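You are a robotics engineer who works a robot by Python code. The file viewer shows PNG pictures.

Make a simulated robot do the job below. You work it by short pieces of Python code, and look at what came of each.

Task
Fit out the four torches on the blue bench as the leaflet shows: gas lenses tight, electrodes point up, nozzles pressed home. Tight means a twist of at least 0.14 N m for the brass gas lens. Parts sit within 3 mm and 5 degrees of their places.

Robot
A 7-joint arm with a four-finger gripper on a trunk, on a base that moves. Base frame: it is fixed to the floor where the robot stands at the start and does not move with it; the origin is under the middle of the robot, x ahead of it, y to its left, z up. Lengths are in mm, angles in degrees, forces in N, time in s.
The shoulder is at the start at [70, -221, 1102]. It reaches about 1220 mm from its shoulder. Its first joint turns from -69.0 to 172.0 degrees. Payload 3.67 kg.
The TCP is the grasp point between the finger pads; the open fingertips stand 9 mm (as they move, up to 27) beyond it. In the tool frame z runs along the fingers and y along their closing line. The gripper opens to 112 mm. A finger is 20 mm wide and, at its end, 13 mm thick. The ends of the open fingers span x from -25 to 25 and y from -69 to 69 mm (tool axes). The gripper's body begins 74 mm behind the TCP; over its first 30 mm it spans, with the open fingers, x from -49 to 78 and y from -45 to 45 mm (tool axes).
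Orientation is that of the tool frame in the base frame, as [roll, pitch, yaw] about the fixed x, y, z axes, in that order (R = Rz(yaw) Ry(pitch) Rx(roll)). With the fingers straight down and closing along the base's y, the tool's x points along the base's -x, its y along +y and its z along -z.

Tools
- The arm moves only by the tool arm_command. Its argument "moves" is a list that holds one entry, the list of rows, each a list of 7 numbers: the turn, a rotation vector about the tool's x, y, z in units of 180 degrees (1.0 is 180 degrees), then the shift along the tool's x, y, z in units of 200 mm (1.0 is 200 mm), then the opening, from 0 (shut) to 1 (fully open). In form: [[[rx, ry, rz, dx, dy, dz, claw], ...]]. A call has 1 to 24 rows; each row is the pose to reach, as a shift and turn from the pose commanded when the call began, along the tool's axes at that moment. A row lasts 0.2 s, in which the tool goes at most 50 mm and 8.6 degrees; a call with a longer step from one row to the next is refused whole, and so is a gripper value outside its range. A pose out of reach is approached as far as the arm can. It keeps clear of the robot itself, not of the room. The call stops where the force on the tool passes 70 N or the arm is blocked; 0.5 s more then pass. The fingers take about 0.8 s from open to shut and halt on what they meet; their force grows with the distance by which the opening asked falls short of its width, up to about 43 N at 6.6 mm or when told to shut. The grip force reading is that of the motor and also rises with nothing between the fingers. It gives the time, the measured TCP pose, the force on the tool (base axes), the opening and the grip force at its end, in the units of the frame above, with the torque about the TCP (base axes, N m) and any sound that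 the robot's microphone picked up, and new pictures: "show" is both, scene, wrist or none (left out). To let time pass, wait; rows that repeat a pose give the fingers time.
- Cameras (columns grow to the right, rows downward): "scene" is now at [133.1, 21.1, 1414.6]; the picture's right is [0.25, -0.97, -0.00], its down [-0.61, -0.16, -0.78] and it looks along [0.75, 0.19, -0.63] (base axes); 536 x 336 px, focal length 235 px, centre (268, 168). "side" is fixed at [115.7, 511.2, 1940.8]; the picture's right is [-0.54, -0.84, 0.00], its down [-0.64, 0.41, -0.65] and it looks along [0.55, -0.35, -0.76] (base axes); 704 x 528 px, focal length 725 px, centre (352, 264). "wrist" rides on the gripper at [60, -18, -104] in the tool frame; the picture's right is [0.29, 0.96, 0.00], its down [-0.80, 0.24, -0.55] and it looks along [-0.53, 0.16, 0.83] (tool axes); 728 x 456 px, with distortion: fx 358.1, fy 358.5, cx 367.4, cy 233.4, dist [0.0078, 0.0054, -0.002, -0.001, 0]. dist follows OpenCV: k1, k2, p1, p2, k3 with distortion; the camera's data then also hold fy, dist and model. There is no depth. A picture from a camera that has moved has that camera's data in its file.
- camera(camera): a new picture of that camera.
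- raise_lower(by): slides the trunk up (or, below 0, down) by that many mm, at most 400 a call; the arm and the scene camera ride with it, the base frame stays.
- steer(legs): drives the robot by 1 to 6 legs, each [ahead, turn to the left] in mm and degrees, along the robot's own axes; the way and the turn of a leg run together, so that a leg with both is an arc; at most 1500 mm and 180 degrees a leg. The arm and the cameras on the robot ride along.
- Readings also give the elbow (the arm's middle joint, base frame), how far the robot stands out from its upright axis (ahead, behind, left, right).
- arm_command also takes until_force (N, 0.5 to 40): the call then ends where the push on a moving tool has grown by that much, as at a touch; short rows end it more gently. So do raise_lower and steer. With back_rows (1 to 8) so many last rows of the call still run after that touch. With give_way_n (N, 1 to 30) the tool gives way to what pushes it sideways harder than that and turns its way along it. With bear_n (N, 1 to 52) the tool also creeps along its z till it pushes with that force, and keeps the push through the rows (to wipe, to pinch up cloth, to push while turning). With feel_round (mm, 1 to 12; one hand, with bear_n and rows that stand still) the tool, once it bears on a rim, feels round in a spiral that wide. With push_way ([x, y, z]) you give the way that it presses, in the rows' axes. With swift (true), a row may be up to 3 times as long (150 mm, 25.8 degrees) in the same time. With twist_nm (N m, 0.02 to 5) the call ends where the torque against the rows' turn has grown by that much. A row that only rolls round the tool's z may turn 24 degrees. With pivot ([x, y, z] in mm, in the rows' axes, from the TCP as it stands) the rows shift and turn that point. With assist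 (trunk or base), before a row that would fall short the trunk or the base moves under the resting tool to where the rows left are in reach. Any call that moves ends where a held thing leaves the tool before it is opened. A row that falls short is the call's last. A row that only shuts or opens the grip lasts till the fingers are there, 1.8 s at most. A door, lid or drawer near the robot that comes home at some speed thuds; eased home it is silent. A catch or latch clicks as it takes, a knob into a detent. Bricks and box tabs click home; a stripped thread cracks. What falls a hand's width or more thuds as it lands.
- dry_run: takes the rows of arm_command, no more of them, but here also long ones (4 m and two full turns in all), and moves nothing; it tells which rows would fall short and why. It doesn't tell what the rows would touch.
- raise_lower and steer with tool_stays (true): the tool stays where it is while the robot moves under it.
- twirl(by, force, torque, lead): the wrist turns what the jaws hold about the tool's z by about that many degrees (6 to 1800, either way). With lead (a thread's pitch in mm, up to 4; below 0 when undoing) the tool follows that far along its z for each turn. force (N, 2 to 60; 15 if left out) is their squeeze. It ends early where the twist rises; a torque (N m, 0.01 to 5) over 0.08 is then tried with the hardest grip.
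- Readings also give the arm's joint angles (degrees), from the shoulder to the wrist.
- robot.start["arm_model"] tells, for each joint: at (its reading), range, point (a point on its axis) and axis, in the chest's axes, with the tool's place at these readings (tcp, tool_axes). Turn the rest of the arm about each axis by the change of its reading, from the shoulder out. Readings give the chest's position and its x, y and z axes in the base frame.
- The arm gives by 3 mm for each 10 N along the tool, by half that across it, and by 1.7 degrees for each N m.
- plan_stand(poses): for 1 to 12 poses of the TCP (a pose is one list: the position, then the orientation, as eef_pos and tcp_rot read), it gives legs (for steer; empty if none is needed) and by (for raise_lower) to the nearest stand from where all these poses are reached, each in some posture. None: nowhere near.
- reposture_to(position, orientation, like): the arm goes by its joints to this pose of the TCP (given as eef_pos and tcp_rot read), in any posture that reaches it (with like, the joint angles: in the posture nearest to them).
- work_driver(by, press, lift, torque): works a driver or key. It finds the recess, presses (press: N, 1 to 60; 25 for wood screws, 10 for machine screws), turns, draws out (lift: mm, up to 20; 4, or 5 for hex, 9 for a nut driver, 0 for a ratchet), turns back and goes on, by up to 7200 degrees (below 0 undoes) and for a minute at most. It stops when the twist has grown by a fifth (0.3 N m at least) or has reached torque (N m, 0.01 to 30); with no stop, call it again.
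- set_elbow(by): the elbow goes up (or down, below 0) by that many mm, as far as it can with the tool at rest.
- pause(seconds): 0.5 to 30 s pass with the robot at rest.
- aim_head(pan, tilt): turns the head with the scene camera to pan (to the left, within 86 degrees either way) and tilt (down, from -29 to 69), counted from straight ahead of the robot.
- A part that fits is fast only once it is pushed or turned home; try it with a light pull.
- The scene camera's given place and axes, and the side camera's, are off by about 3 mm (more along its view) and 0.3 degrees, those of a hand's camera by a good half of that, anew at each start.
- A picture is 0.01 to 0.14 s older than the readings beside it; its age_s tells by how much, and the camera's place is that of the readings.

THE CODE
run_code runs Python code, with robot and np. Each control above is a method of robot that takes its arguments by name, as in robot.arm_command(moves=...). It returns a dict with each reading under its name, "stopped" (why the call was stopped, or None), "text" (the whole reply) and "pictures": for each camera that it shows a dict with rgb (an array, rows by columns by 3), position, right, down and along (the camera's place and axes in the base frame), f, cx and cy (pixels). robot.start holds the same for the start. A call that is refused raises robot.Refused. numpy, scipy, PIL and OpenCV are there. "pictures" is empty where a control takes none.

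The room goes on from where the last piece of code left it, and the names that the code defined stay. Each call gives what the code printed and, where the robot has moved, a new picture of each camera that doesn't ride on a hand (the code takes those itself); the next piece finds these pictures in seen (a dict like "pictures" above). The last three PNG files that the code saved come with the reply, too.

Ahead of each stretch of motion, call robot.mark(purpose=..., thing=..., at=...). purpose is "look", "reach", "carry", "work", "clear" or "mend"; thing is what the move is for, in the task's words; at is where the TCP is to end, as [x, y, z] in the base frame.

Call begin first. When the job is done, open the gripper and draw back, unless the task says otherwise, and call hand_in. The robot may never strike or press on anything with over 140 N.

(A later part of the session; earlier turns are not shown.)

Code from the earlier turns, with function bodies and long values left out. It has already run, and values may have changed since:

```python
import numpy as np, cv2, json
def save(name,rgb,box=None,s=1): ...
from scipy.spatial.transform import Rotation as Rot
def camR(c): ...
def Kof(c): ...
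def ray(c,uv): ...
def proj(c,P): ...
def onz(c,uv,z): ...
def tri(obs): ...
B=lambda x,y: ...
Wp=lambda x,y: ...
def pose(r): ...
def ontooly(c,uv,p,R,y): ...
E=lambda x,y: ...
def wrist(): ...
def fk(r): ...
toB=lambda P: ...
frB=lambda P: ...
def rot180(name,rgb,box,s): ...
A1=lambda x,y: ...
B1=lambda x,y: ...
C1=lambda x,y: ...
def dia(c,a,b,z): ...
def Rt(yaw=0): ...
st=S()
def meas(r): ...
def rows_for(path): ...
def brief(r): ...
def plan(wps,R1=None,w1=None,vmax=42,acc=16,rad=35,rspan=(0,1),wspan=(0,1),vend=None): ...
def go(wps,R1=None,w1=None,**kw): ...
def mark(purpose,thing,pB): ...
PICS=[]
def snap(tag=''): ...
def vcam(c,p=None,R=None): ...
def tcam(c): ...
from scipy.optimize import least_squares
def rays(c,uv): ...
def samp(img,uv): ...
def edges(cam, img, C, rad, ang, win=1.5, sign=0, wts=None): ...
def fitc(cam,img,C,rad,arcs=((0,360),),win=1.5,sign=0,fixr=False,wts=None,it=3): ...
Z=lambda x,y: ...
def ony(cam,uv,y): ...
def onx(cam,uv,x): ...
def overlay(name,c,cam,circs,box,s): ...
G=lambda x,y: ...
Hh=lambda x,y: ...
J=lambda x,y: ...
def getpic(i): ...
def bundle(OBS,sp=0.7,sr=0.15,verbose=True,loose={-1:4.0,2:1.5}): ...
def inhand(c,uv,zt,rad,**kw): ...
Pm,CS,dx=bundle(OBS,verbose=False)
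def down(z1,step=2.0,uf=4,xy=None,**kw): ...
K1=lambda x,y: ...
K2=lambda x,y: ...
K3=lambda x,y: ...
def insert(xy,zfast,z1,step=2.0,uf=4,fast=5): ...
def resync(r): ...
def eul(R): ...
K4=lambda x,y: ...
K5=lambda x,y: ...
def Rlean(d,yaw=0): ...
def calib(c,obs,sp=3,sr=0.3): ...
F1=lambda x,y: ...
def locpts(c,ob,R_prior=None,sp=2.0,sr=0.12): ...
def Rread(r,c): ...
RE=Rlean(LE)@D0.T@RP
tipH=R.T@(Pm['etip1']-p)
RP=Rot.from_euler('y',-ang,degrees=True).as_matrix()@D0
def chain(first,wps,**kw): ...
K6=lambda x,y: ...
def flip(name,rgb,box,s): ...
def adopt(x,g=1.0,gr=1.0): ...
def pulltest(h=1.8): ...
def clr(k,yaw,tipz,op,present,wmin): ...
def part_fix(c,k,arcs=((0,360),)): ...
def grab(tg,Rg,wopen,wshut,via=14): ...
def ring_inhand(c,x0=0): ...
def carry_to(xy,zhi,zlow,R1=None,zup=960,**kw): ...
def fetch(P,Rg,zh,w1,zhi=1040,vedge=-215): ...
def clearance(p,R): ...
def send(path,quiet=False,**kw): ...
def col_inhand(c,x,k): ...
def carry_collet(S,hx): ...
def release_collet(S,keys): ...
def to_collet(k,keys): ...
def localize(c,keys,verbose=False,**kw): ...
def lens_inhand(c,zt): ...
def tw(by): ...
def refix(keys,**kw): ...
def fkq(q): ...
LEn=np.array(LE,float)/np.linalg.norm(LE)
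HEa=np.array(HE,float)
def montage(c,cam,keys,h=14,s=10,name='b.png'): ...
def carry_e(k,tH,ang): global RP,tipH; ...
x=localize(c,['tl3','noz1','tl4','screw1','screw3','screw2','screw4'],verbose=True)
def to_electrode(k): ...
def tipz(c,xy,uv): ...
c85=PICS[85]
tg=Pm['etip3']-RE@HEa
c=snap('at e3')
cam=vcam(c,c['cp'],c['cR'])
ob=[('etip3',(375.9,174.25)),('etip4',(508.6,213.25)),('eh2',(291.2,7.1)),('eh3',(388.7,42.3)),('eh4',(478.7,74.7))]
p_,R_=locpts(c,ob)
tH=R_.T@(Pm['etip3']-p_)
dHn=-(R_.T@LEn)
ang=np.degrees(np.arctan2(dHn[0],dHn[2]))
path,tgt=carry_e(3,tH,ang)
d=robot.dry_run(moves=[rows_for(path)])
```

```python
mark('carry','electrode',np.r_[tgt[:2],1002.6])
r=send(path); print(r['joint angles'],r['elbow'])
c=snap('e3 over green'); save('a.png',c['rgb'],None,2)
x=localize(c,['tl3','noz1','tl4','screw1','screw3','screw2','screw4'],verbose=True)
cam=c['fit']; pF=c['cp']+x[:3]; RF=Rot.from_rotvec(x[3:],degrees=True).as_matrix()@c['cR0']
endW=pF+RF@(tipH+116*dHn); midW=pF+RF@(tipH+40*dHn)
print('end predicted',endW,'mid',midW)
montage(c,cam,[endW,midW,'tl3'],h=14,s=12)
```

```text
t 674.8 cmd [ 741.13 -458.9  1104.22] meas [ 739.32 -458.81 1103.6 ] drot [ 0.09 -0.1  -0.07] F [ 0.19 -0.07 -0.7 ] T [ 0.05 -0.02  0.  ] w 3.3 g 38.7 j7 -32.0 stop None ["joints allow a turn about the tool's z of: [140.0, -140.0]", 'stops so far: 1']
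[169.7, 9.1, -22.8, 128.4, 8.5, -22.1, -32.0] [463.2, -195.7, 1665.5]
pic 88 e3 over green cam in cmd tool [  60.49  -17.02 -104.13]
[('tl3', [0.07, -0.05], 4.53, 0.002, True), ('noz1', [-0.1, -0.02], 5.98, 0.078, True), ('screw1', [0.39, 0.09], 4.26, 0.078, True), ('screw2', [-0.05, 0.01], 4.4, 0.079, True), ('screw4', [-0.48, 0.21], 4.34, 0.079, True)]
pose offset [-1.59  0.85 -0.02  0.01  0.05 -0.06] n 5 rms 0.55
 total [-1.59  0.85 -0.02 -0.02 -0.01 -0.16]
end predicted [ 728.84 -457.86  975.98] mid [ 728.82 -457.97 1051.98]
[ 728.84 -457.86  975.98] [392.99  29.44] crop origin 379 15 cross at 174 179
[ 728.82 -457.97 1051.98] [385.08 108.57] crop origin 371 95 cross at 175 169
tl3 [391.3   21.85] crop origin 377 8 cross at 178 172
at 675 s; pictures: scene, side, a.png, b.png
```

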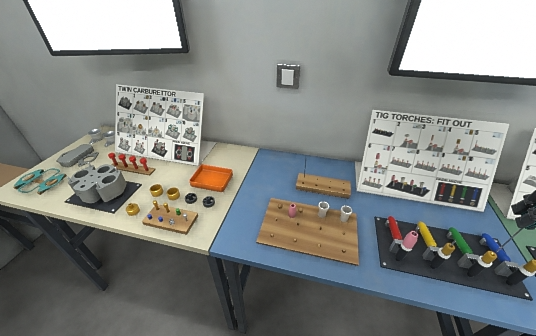

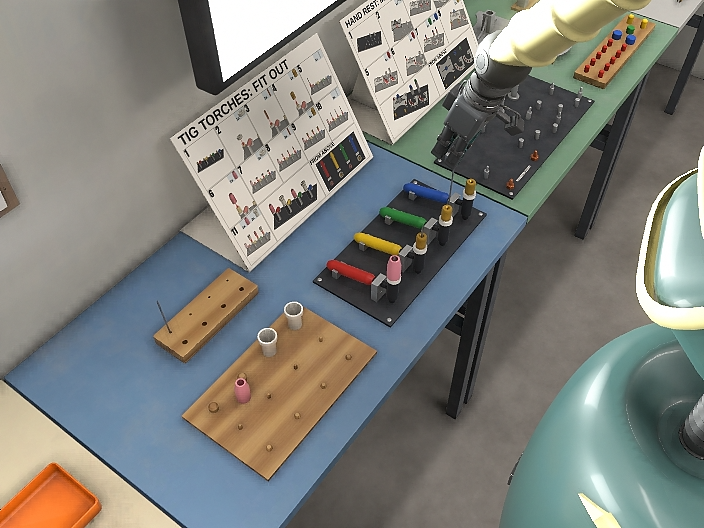

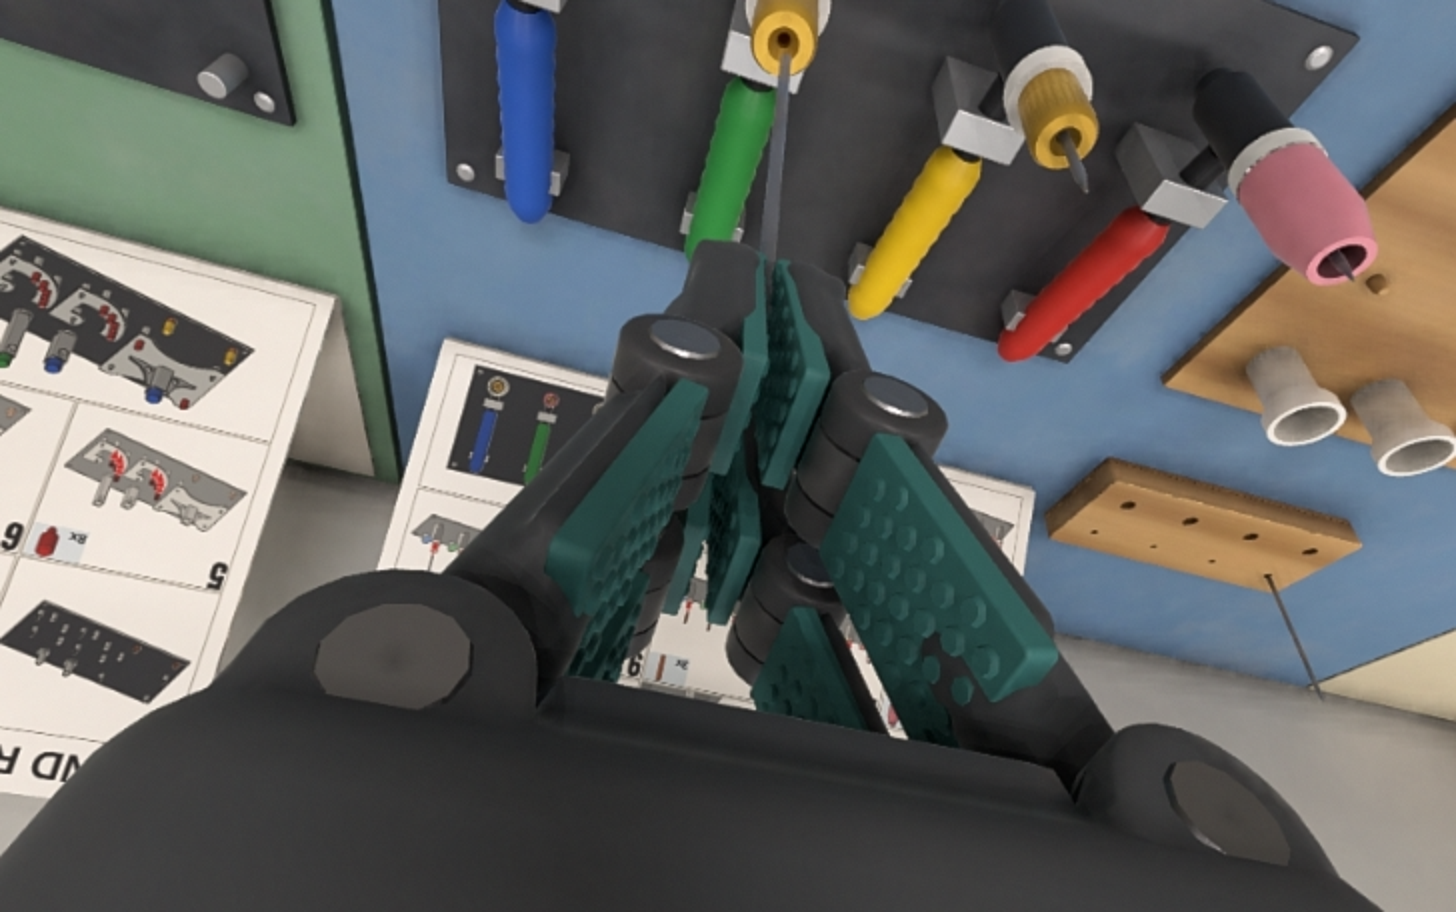

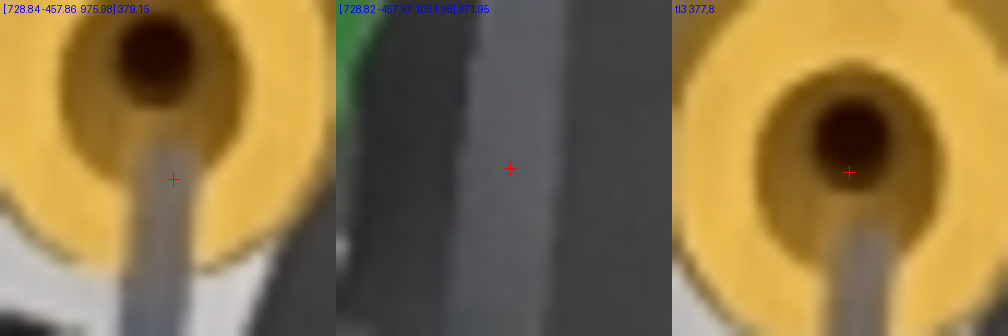

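```python
st.p=st.p+x[:3]*np.array([0.7,0.6,0.8]); xy=tgt[:2]+np.array([0.1,0.0])
mark('work','electrode',np.r_[xy,1002.4])
r=insert(xy,1094,1031,step=3,uf=5,fast=5); print(r['joint angles'])
c=snap('e3 half in'); save('a.png',c['rgb'],None,2)
x=localize(c,['noz1','tl4','screw1','screw3','screw2','screw4'],verbose=True)
if r['stopped'] is None and abs(r['contact_force'][2])<3 and np.hypot(*r['contact_force'][:2])<4:
    st.p=st.p+x[:3]*0.7
    r=insert(xy,1100,1000.4,step=2.0,uf=6)
    c=snap('e3 in'); save('b.png',c['rgb'],None,2)
    x=localize(c,['noz1','tl4','screw1','screw3','screw2','screw4'],verbose=True); print(c['cp']+x[:3], 'tip',c['cp']+x[:3]+RP@tipH)
```

```text
t 680.0 cmd [ 741.23 -458.9  1031.  ] meas [ 742.26 -459.52 1031.3 ] drot [ 0.1   0.   -0.07] F [-1.13 -0.42 -0.1 ] T [0.01 0.02 0.01] w 3.3 g 39.3 j7 -32.6 stop None ["joints allow a turn about the tool's z of: [200.0, -200.0]", 'stops so far: 1']
[163.2, 13.5, -21.3, 130.2, 7.9, -12.8, -32.6]
pic 89 e3 half in cam in cmd tool [  58.72  -16.54 -104.1 ]
[('tl4', [-0.01, -0.01], 4.54, 0.079, True), ('screw1', [0.22, 0.14], 4.35, 0.075, True), ('screw2', [-0.43, 0.3], 4.35, 0.143, True), ('screw4', [0.01, -0.01], 4.39, 0.085, True)]
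pose offset [-0.5   0.32 -0.2  -0.03  0.02  0.04] n 4 rms 0.41
 total [-0.5   0.32 -0.2  -0.08  0.02 -0.05]
t 683.7 cmd [ 741.23 -458.9  1003.1 ] meas [ 742.38 -458.38 1003.1 ] drot [ 0.1   0.   -0.07] F [-0.41  1.44  0.6 ] T [-0.01  0.06  0.  ] w 3.3 g 38.6 j7 -32.8 stop stopped in row 16: the force on the tool changed by as much as was asked; the commanded pose now lies on the row's line, as far along as the tool got ["joints allow a turn about the tool's z of: [260.0, -210.0]", 'stops so far: 1', "stopped in row 16: the force on the tool changed by as much as was asked; the commanded pose now lies on the row's line, as far along as the tool got"]
pic 90 e3 in cam in cmd tool [  58.56  -16.35 -104.36]
[('tl4', [-0.02, 0.0], 4.53, 0.009, True), ('screw2', [0.41, 1.12], 3.41, 0.109, False), ('screw4', [0.0, -0.03], 4.46, 0.082, True)]
pose offset [0.13 0.21 0.04 0.   0.   0.  ] n 2 rms 0.05
 total [ 0.13  0.21  0.04 -0.01  0.01 -0.07]
[ 741.36 -458.69 1003.14] tip [ 730.63 -458.69  990.92]
at 684 s; pictures: scene, side, a.png, b.png
```

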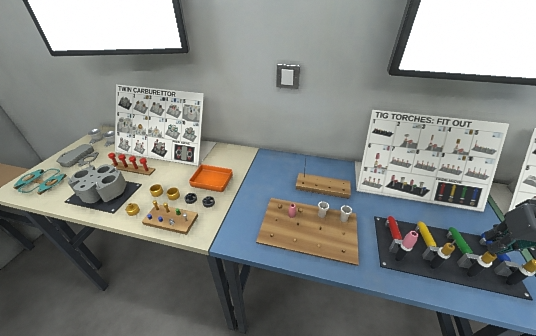

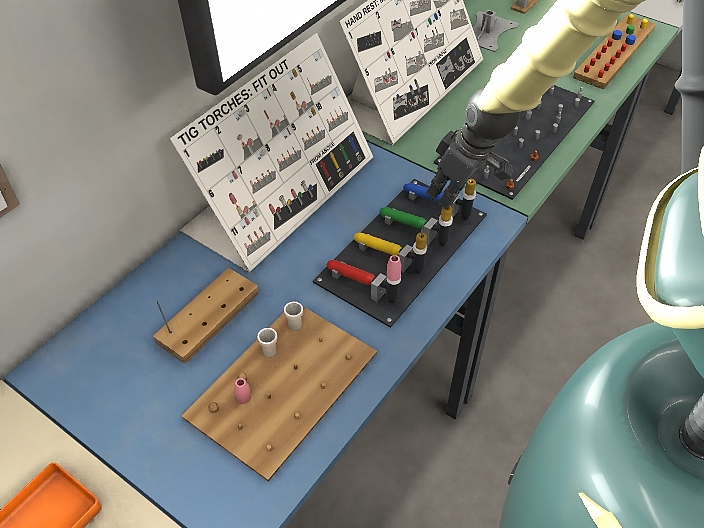

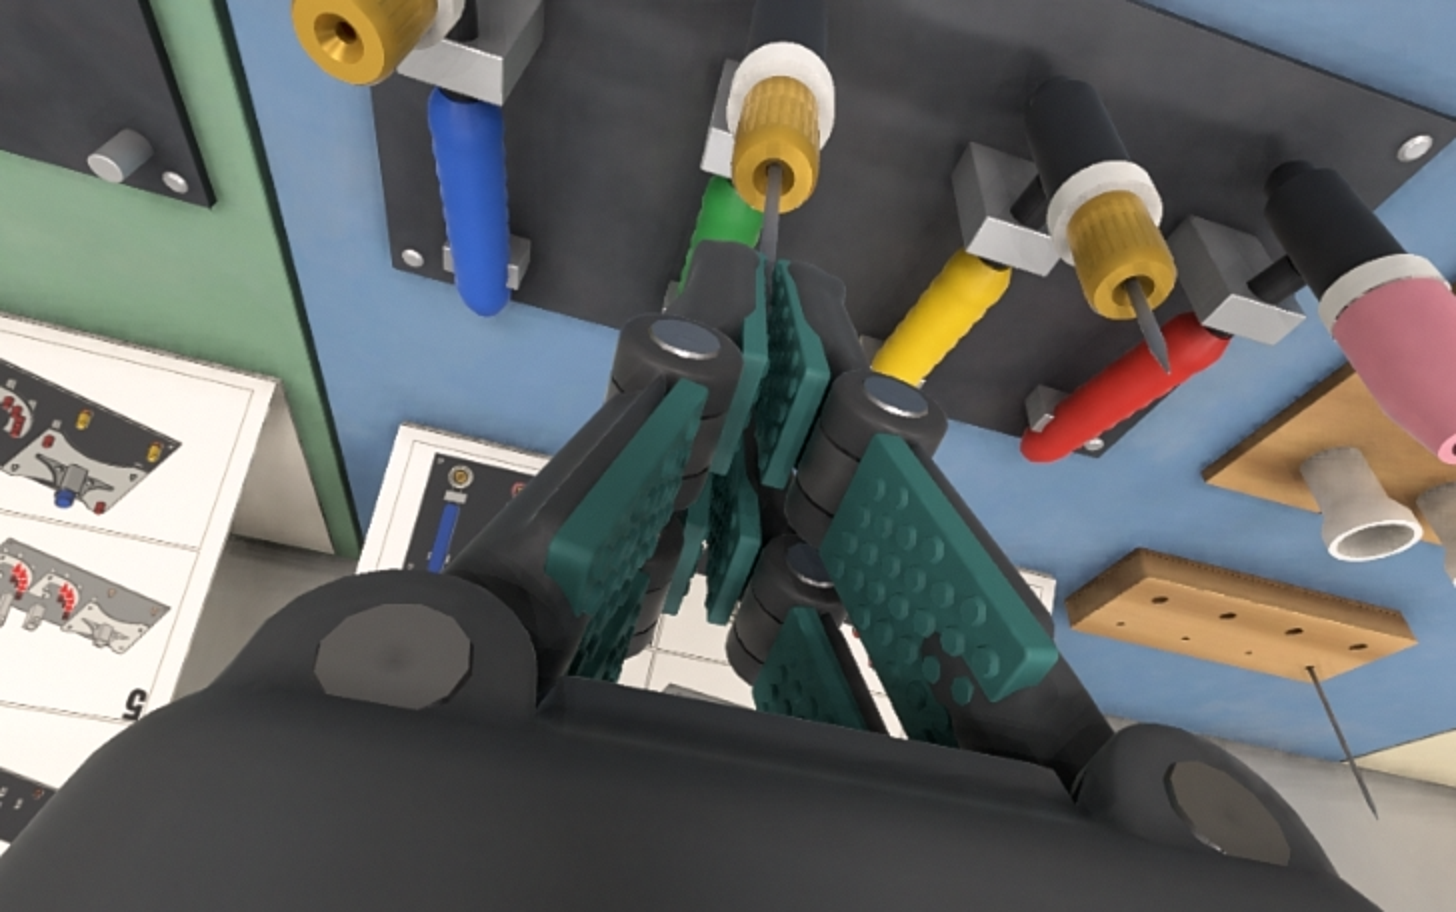

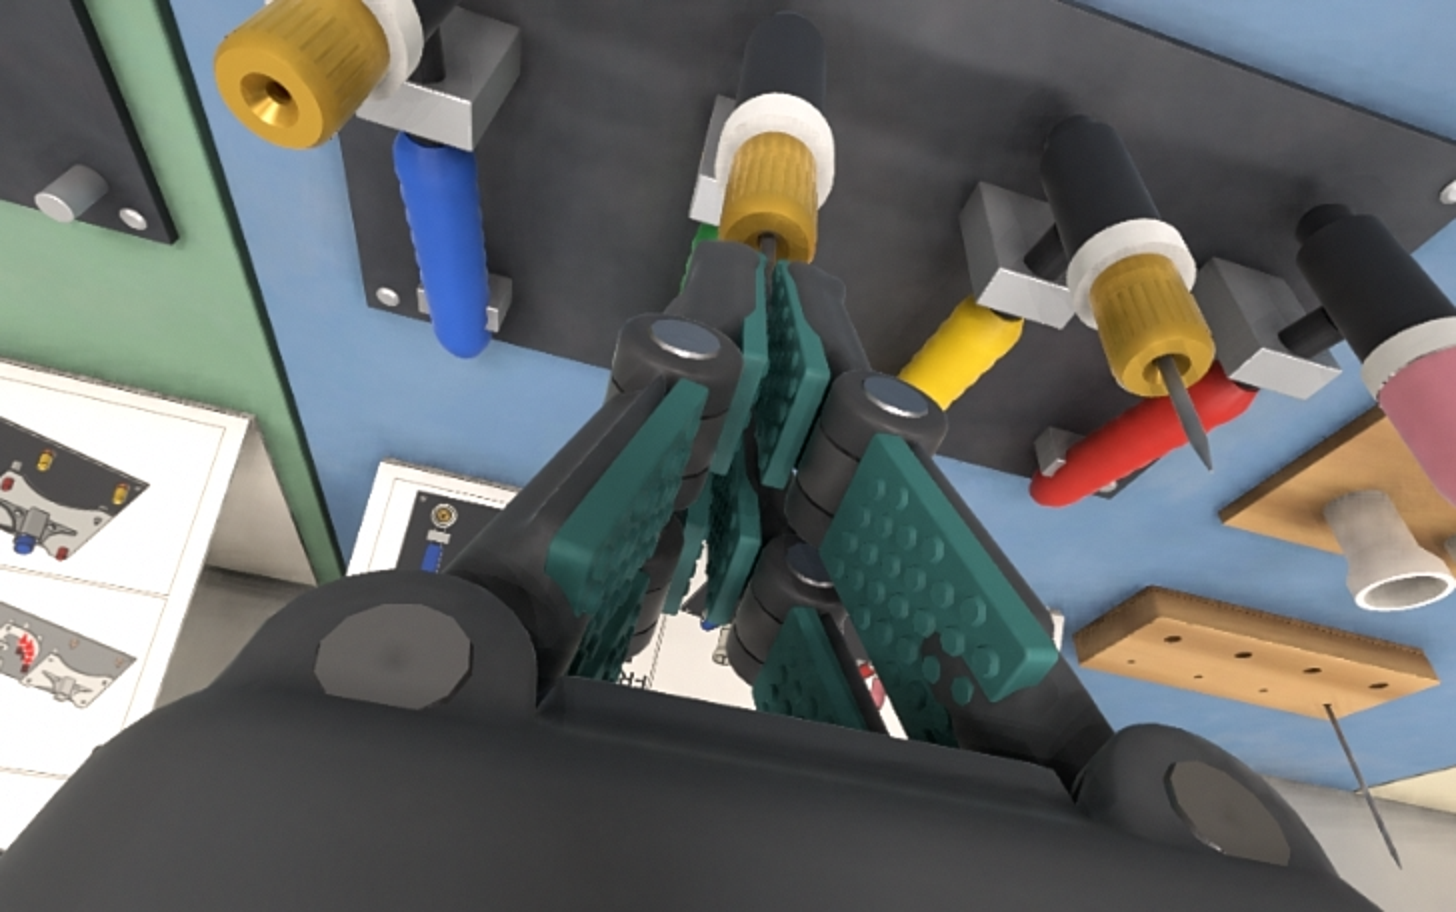

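```python
mark('clear','electrode',st.p+[0,0,45])
r=send([(st.p,st.R,22)])
c=snap('e3 released'); save('b.png',c['rgb'],(250,0,640,300),3)
to_electrode(4)
c=snap('hover e4'); save('a.png',c['rgb'],None,2)
cam=vcam(c,c['cp'],c['cR']); montage(c,cam,['etip4','eh4'],h=14,s=12,name='c.png')
```

```text
t 684.4 cmd [ 741.23 -458.9  1003.1 ] meas [ 742.19 -458.31 1003.4 ] drot [ 0.1   0.   -0.07] F [-0.09  0.04 -0.4 ] T [ 0.01 -0.   -0.01] w 22.0 g 0.0 j7 -32.8 stop None ['mean force: [0.01, -0.1, 0.13]', "joints allow a turn about the tool's z of: [260.0, -210.0]", 'stops so far: 1']
pic 91 e3 released cam in cmd tool [  58.58  -16.32 -104.58]
18 123.84822883846095
t 690.1 cmd [1021.08   28.05 1012.79] meas [1023.55   26.77 1014.8 ] drot [-0.06 -0.13 -0.28] F [-0.7  -0.16  0.9 ] T [ 0.01 -0.01 -0.02] w 22.0 g 0.1 j7 43.4 stop None ["joints allow a turn about the tool's z of: [50.0, -240.0]", 'stops so far: 1']
[135.2, -9.0, 22.8, 86.1, -30.1, -37.8, 43.4] [635.6, 76.7, 1509.4]
pic 92 hover e4 cam in cmd tool [  56.85  -17.86 -104.63]
etip4 [384.08 117.29] crop origin 370 103 cross at 175 177
eh4 [392.36  16.55] crop origin 378 3 cross at 178 169
at 690 s; pictures: scene, side, b.png, a.png, c.png
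```

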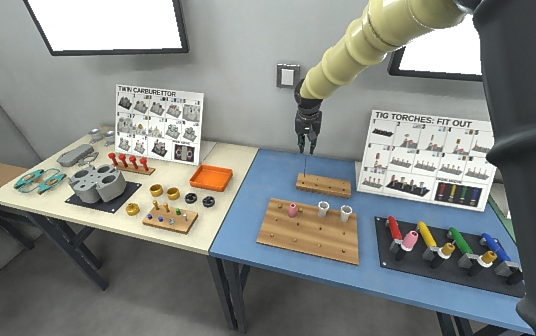

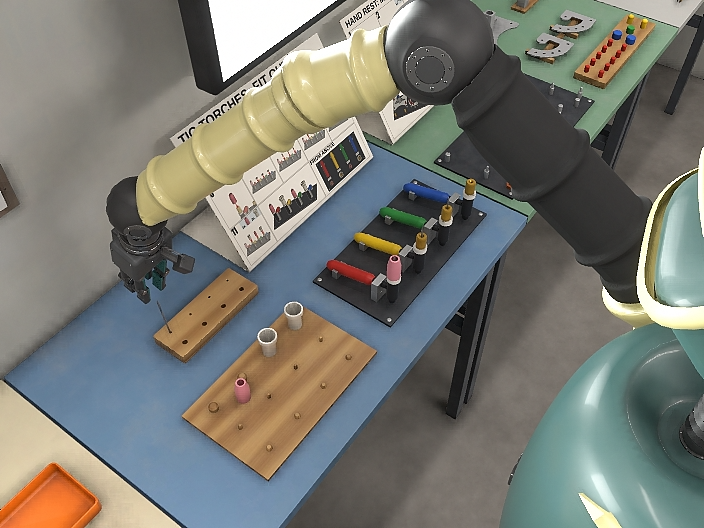

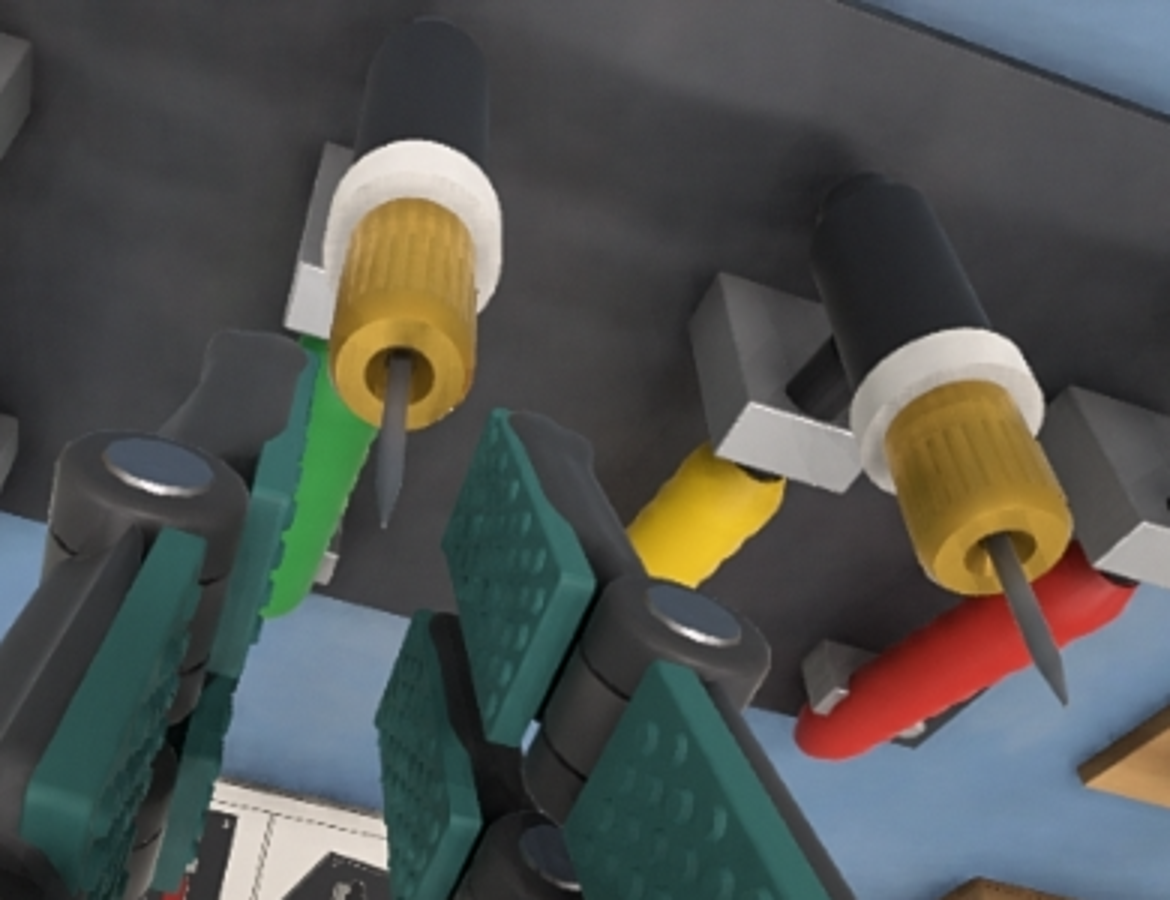

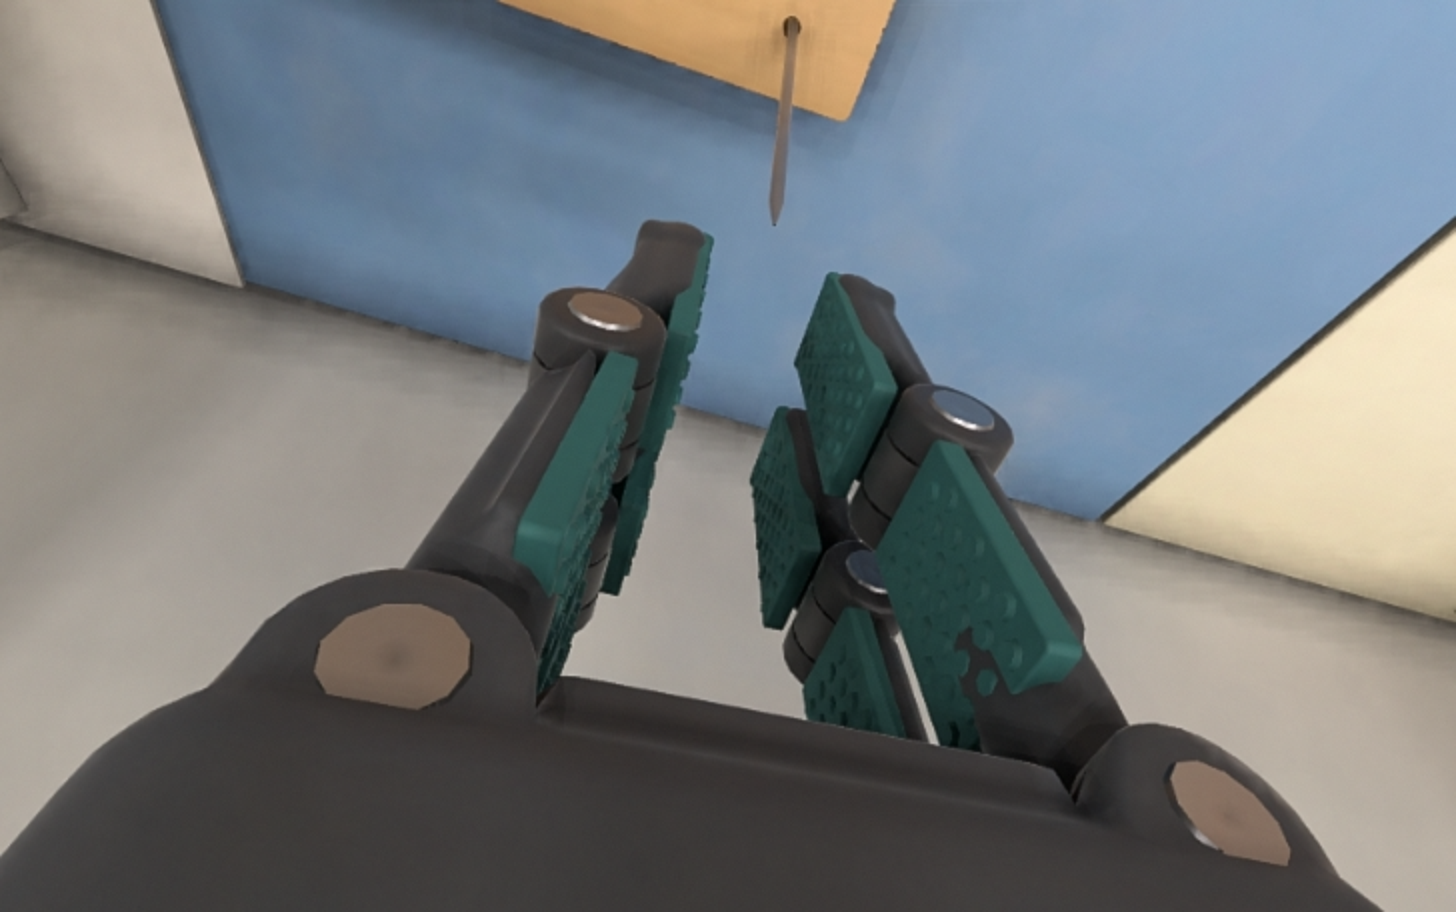

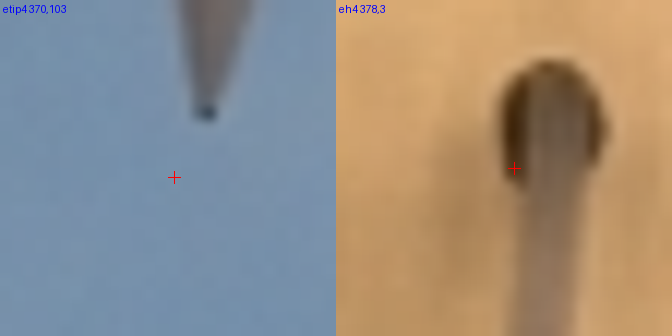

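```python
ob=[('etip4',(386.6,112.7)),('eh4',(395.5,12.9))]
c['cp']=c['cp']+[0,0,1.0]
p_,R_=locpts(c,ob,R_prior=Rot.from_matrix([Rread(st.r,c),c['cR']]).mean([0.7,0.3]).as_matrix(),sp=0.9); print(p_,eul(R_),st.p)
st.p=st.p+0.8*(p_-st.p)
tg=Pm['etip4']-RE@HEa
mark('reach','electrode',tg)
r=go([tg],R1=RE,w1=18,acc=9)
c=snap('at e4'); save('a.png',c['rgb'],None,2)
cam=vcam(c,c['cp'],c['cR']); montage(c,cam,['etip4','eh3','eh4'],h=14,s=12)
```

```text
offset [ 1.49 -0.36  0.19 -0.13 -0.07  0.01] rms 0.77
[1022.57   27.69 1013.97] [ -2.5  -16.8    0.48] [1021.08   28.05 1012.79]
t 691.3 cmd [1020.3    26.78  978.82] meas [1021.07   25.91  980.3 ] drot [-0.16 -0.13 -0.41] F [-0.18 -0.47  0.1 ] T [-0.05  0.01 -0.02] w 18.4 g 0.0 j7 45.3 stop None ["joints allow a turn about the tool's z of: [50.0, -240.0]", 'stops so far: 1']
pic 93 at e4 cam in cmd tool [  58.78  -16.7  -103.55]
etip4 [378.5  174.81] crop origin 364 161 cross at 180 172
eh3 [291.83   8.16] crop origin 278 -6 cross at 172 176
eh4 [389.56  43.79] crop origin 376 30 cross at 169 172
at 691 s; pictures: scene, side, a.png, b.png
```

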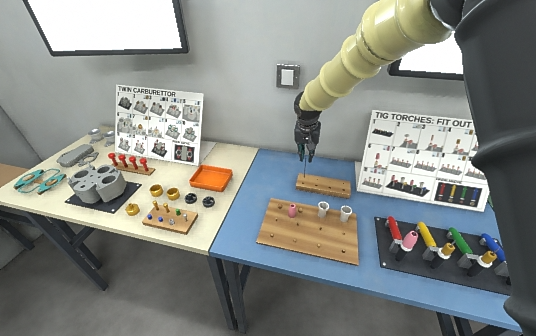

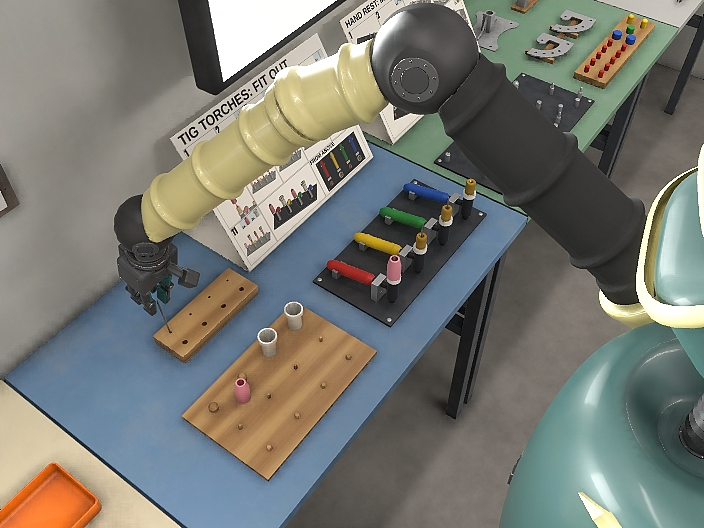

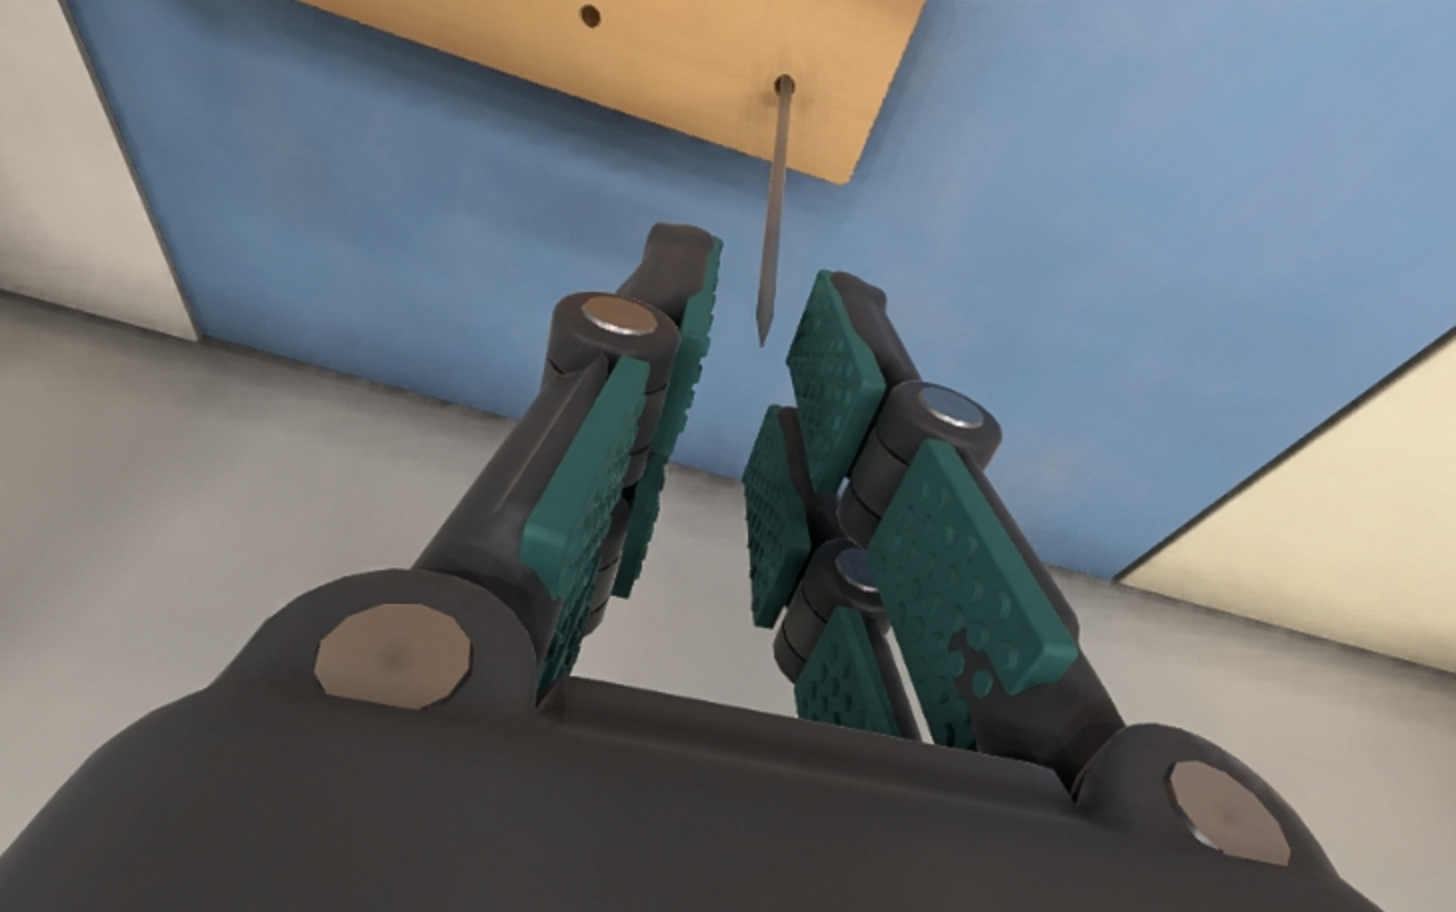

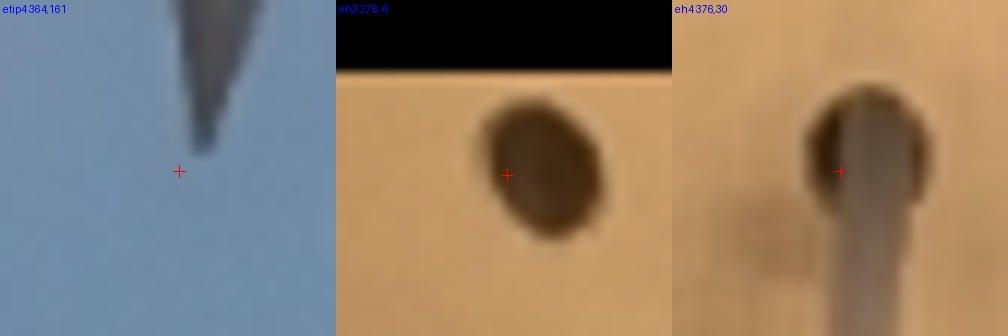

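```python
ob=[('etip4',(380.4,173.6)),('eh3',(294.7,7.6)),('eh4',(391.8,42.3))]
p_,R_=locpts(c,ob,R_prior=Rot.from_matrix([Rread(st.r,c),c['cR']]).mean([0.7,0.3]).as_matrix(),sp=0.9); print(p_,eul(R_),st.p)
tH=R_.T@(Pm['etip4']-p_); dHn=-(R_.T@LEn); ang=np.degrees(np.arctan2(dHn[0],dHn[2])); print('tip in tool',tH,'dir',dHn,ang)
r=send([(st.p,st.R,0)])
path,tgt=carry_e(4,tH,ang)
print(len(path),min(clearance(p_,R_)[0] for p_,R_,w_ in path))
print([np.round(p_+R_@(tipH+116*dHn)).tolist() for p_,R_,w_ in path])
d=robot.dry_run(moves=[rows_for(path+[(np.r_[tgt[:2],z],RP,0) for z in (1060,1030,1000)][:24-len(path)])]); print(d['text'])
```

```text
offset [ 0.42 -0.56  0.46 -0.11 -0.1  -0.  ] rms 0.73
[1020.72   26.22  979.28] [ -2.5  -16.81   0.43] [1020.3    26.78  978.82]
tip in tool [14.55  0.56  8.27] dir [0.31 0.   0.95] 18.132606468970753
t 691.8 cmd [1020.3    26.78  978.82] meas [1021.16   25.87  980.1 ] drot [-0.16 -0.13 -0.41] F [ 0.19 -0.61 -0.3 ] T [-0.02 -0.    0.03] w 3.1 g 38.5 j7 45.3 stop None ['mean force: [-0.17, 0.26, 0.07]', "joints allow a turn about the tool's z of: [50.0, -240.0]", 'stops so far: 1']
22 122.91660600555207
[[1006.0, 23.0, 859.0], [1006.0, 23.0, 871.0], [1007.0, 24.0, 885.0], [1007.0, 24.0, 900.0], [991.0, 4.0, 917.0], [967.0, -28.0, 924.0], [943.0, -60.0, 931.0], [918.0, -91.0, 938.0], [895.0, -124.0, 945.0], [877.0, -160.0, 951.0], [863.0, -197.0, 958.0], [849.0, -235.0, 964.0], [835.0, -272.0, 970.0], [821.0, -310.0, 976.0], [810.0, -349.0, 980.0], [802.0, -389.0, 980.0], [793.0, -429.0, 981.0], [785.0, -470.0, 981.0], [777.0, -510.0, 981.0], [761.0, -538.0, 980.0], [741.0, -546.0, 977.0], [731.0, -548.0, 976.0]]
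every row is in reach
at 692 s; pictures: scene, side
```

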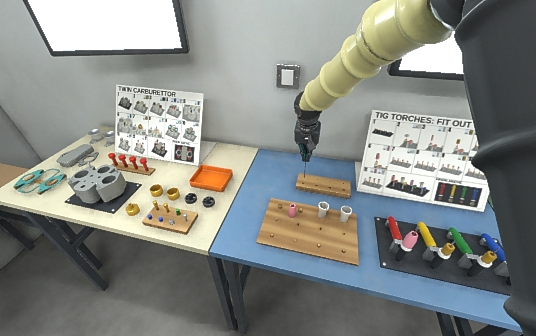

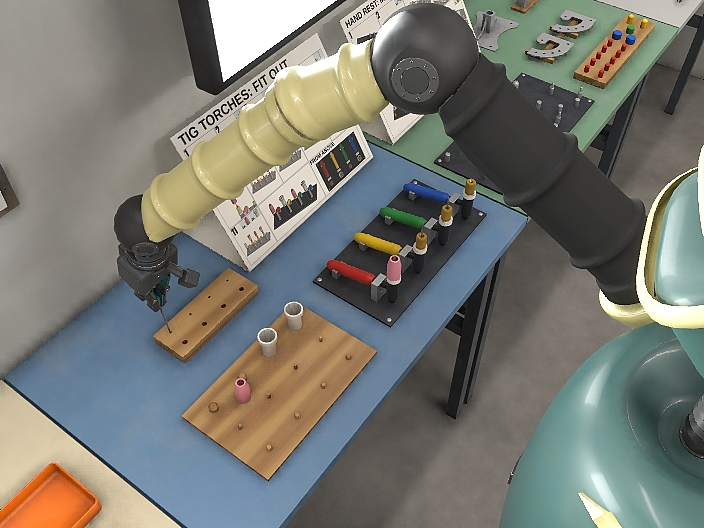

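```python
mark('carry','electrode',np.r_[tgt[:2],1002.6])
r=send(path); print(r['joint angles'],r['elbow'])
c=snap('e4 over blue'); save('a.png',c['rgb'],None,2)
x=localize(c,['tl4','noz1','screw1','screw3','screw2','screw4'],verbose=True)
cam=c['fit']; pF=c['cp']+x[:3]; RF=Rot.from_rotvec(x[3:],degrees=True).as_matrix()@c['cR0']
endW=pF+RF@(tipH+116*dHn); midW=pF+RF@(tipH+40*dHn)
print('end predicted',endW,'mid',midW)
montage(c,cam,[endW,midW,'tl4'],h=14,s=12)
```

```text
t 697.5 cmd [ 741.95 -549.   1104.39] meas [ 740.95 -550.29 1102.8 ] drot [-0.   -0.07 -0.2 ] F [ 0.59  0.41 -0.1 ] T [0.02 0.02 0.02] w 3.1 g 38.8 j7 -36.1 stop None ["joints allow a turn about the tool's z of: [230.0, -130.0]", 'stops so far: 1']
[169.5, 15.7, -29.4, 122.5, 3.8, -25.1, -36.1] [481.1, -254.8, 1653.0]
pic 94 e4 over blue cam in cmd tool [  61.97  -17.01 -103.12]
[('tl4', [0.01, 0.01], 4.52, 0.04, True), ('screw2', [-0.01, 0.08], 4.23, 0.136, True), ('screw4', [-0.16, -0.14], 4.32, 0.073, True)]
pose offset [-1.2  -0.98 -0.74 -0.01 -0.01  0.  ] n 3 rms 0.28
 total [-1.2  -0.98 -0.74 -0.05 -0.07 -0.19]
end predicted [ 729.66 -549.56  975.25] mid [ 729.57 -549.82 1051.25]
[ 729.66 -549.56  975.25] [393.88  28.38] crop origin 380 14 cross at 173 179
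[ 729.57 -549.82 1051.25] [385.76 107.28] crop origin 372 93 cross at 171 177
tl4 [395.1  21.3] crop origin 381 7 cross at 175 178
at 697 s; pictures: scene, side, a.png, b.png
```

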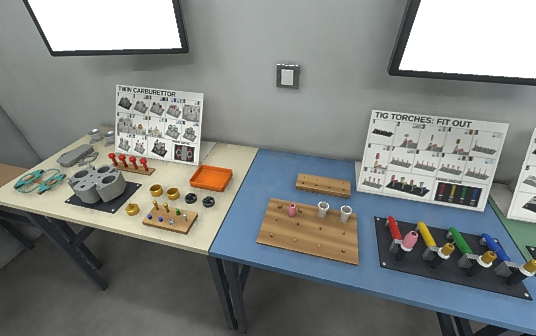

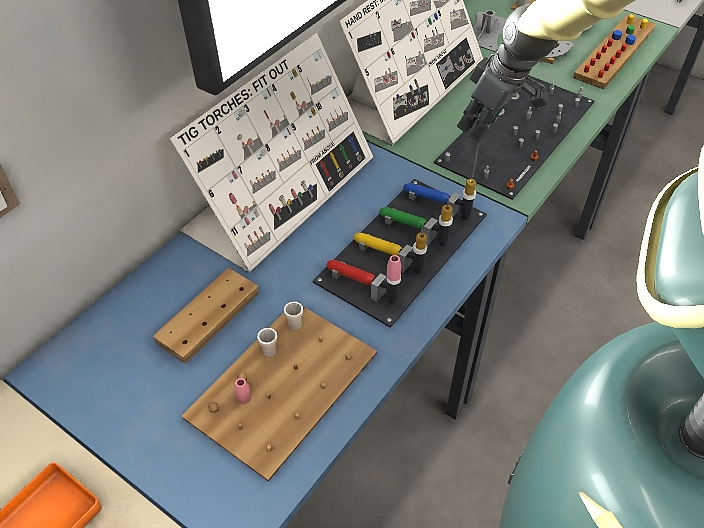

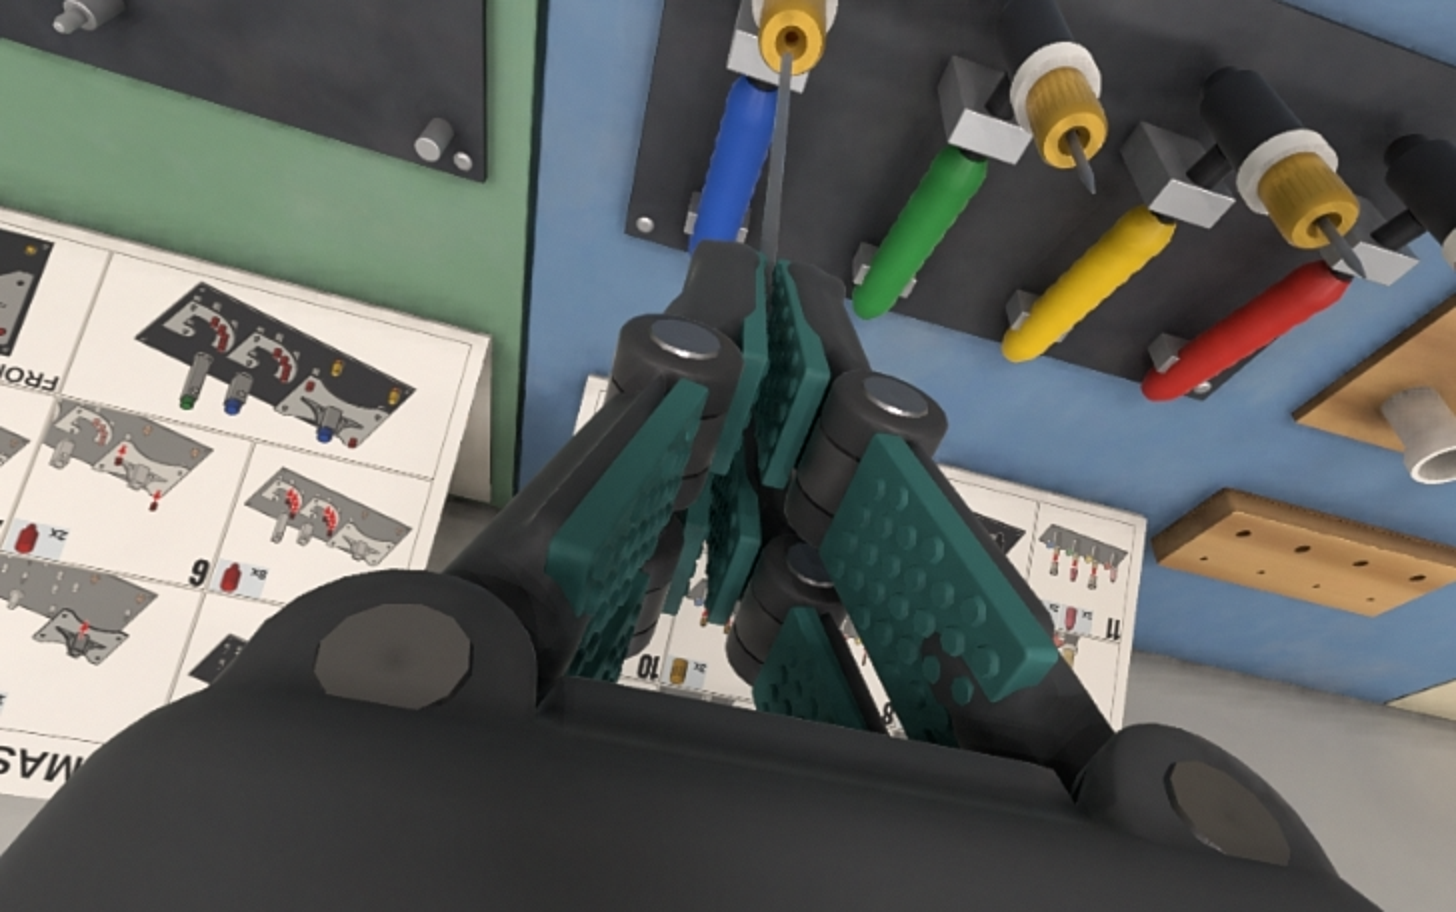

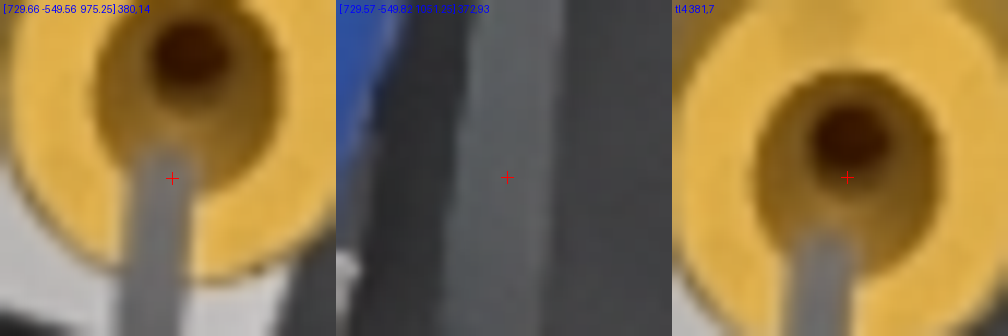

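```python
st.p=st.p+x[:3]*np.array([0.7,0.9,0.8]); xy=tgt[:2]+np.array([0.1,0.0])
mark('work','electrode',np.r_[xy,1002.4])
r=insert(xy,1094,1031,step=3,uf=5,fast=5); print(r['joint angles'])
c=snap('e4 half in'); save('a.png',c['rgb'],None,2)
x=localize(c,['screw3','screw2','screw4','gscrew'] if False else ['screw3','screw2','screw4'],verbose=True)
if r['stopped'] is None and abs(r['contact_force'][2])<3 and np.hypot(*r['contact_force'][:2])<4:
    r=insert(xy,1100,1000.4,step=2.0,uf=6)
    c=snap('e4 in'); save('b.png',c['rgb'],None,2)
    print('tip',st.p+RP@tipH)
```

```text
t 702.5 cmd [ 742.05 -549.   1031.  ] meas [ 742.67 -549.45 1029.  ] drot [-0.   -0.07 -0.2 ] F [-0.18 -0.47 -0.7 ] T [-0.02  0.03  0.  ] w 3.1 g 38.9 j7 -36.7 stop None ["joints allow a turn about the tool's z of: [270.0, -170.0]", 'stops so far: 1']
[163.9, 20.0, -28.0, 124.4, 3.1, -16.4, -36.7]
pic 95 e4 half in cam in cmd tool [  58.39  -15.31 -103.62]
[('screw2', [0.1, 0.09], 6.11, 0.196, False), ('screw4', [0.06, -0.03], 4.48, 0.08, True)]
pose offset [-0.62  0.35 -0.57  0.    0.01  0.  ] n 1 rms 0.17
 total [-0.62  0.35 -0.57 -0.07 -0.06 -0.15]
t 706.2 cmd [ 742.05 -549.   1002.2 ] meas [ 740.86 -548.86 1002.2 ] drot [-0.19 -0.07 -0.16] F [ 0.3  -1.72 -0.5 ] T [-0.07 -0.02  0.05] w 3.1 g 38.9 j7 -36.9 stop stopped in row 16: the force on the tool changed by as much as was asked; the commanded pose now lies on the row's line, as far along as the tool got ["joints allow a turn about the tool's z of: [270.0, -190.0]", 'stops so far: 1', "stopped in row 16: the force on the tool changed by as much as was asked; the commanded pose now lies on the row's line, as far along as the tool got"]
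pic 96 e4 in cam in cmd tool [  58.1   -15.41 -106.36]
tip [ 730.8  -549.    989.81]
at 706 s; pictures: scene, side, a.png, b.png
```

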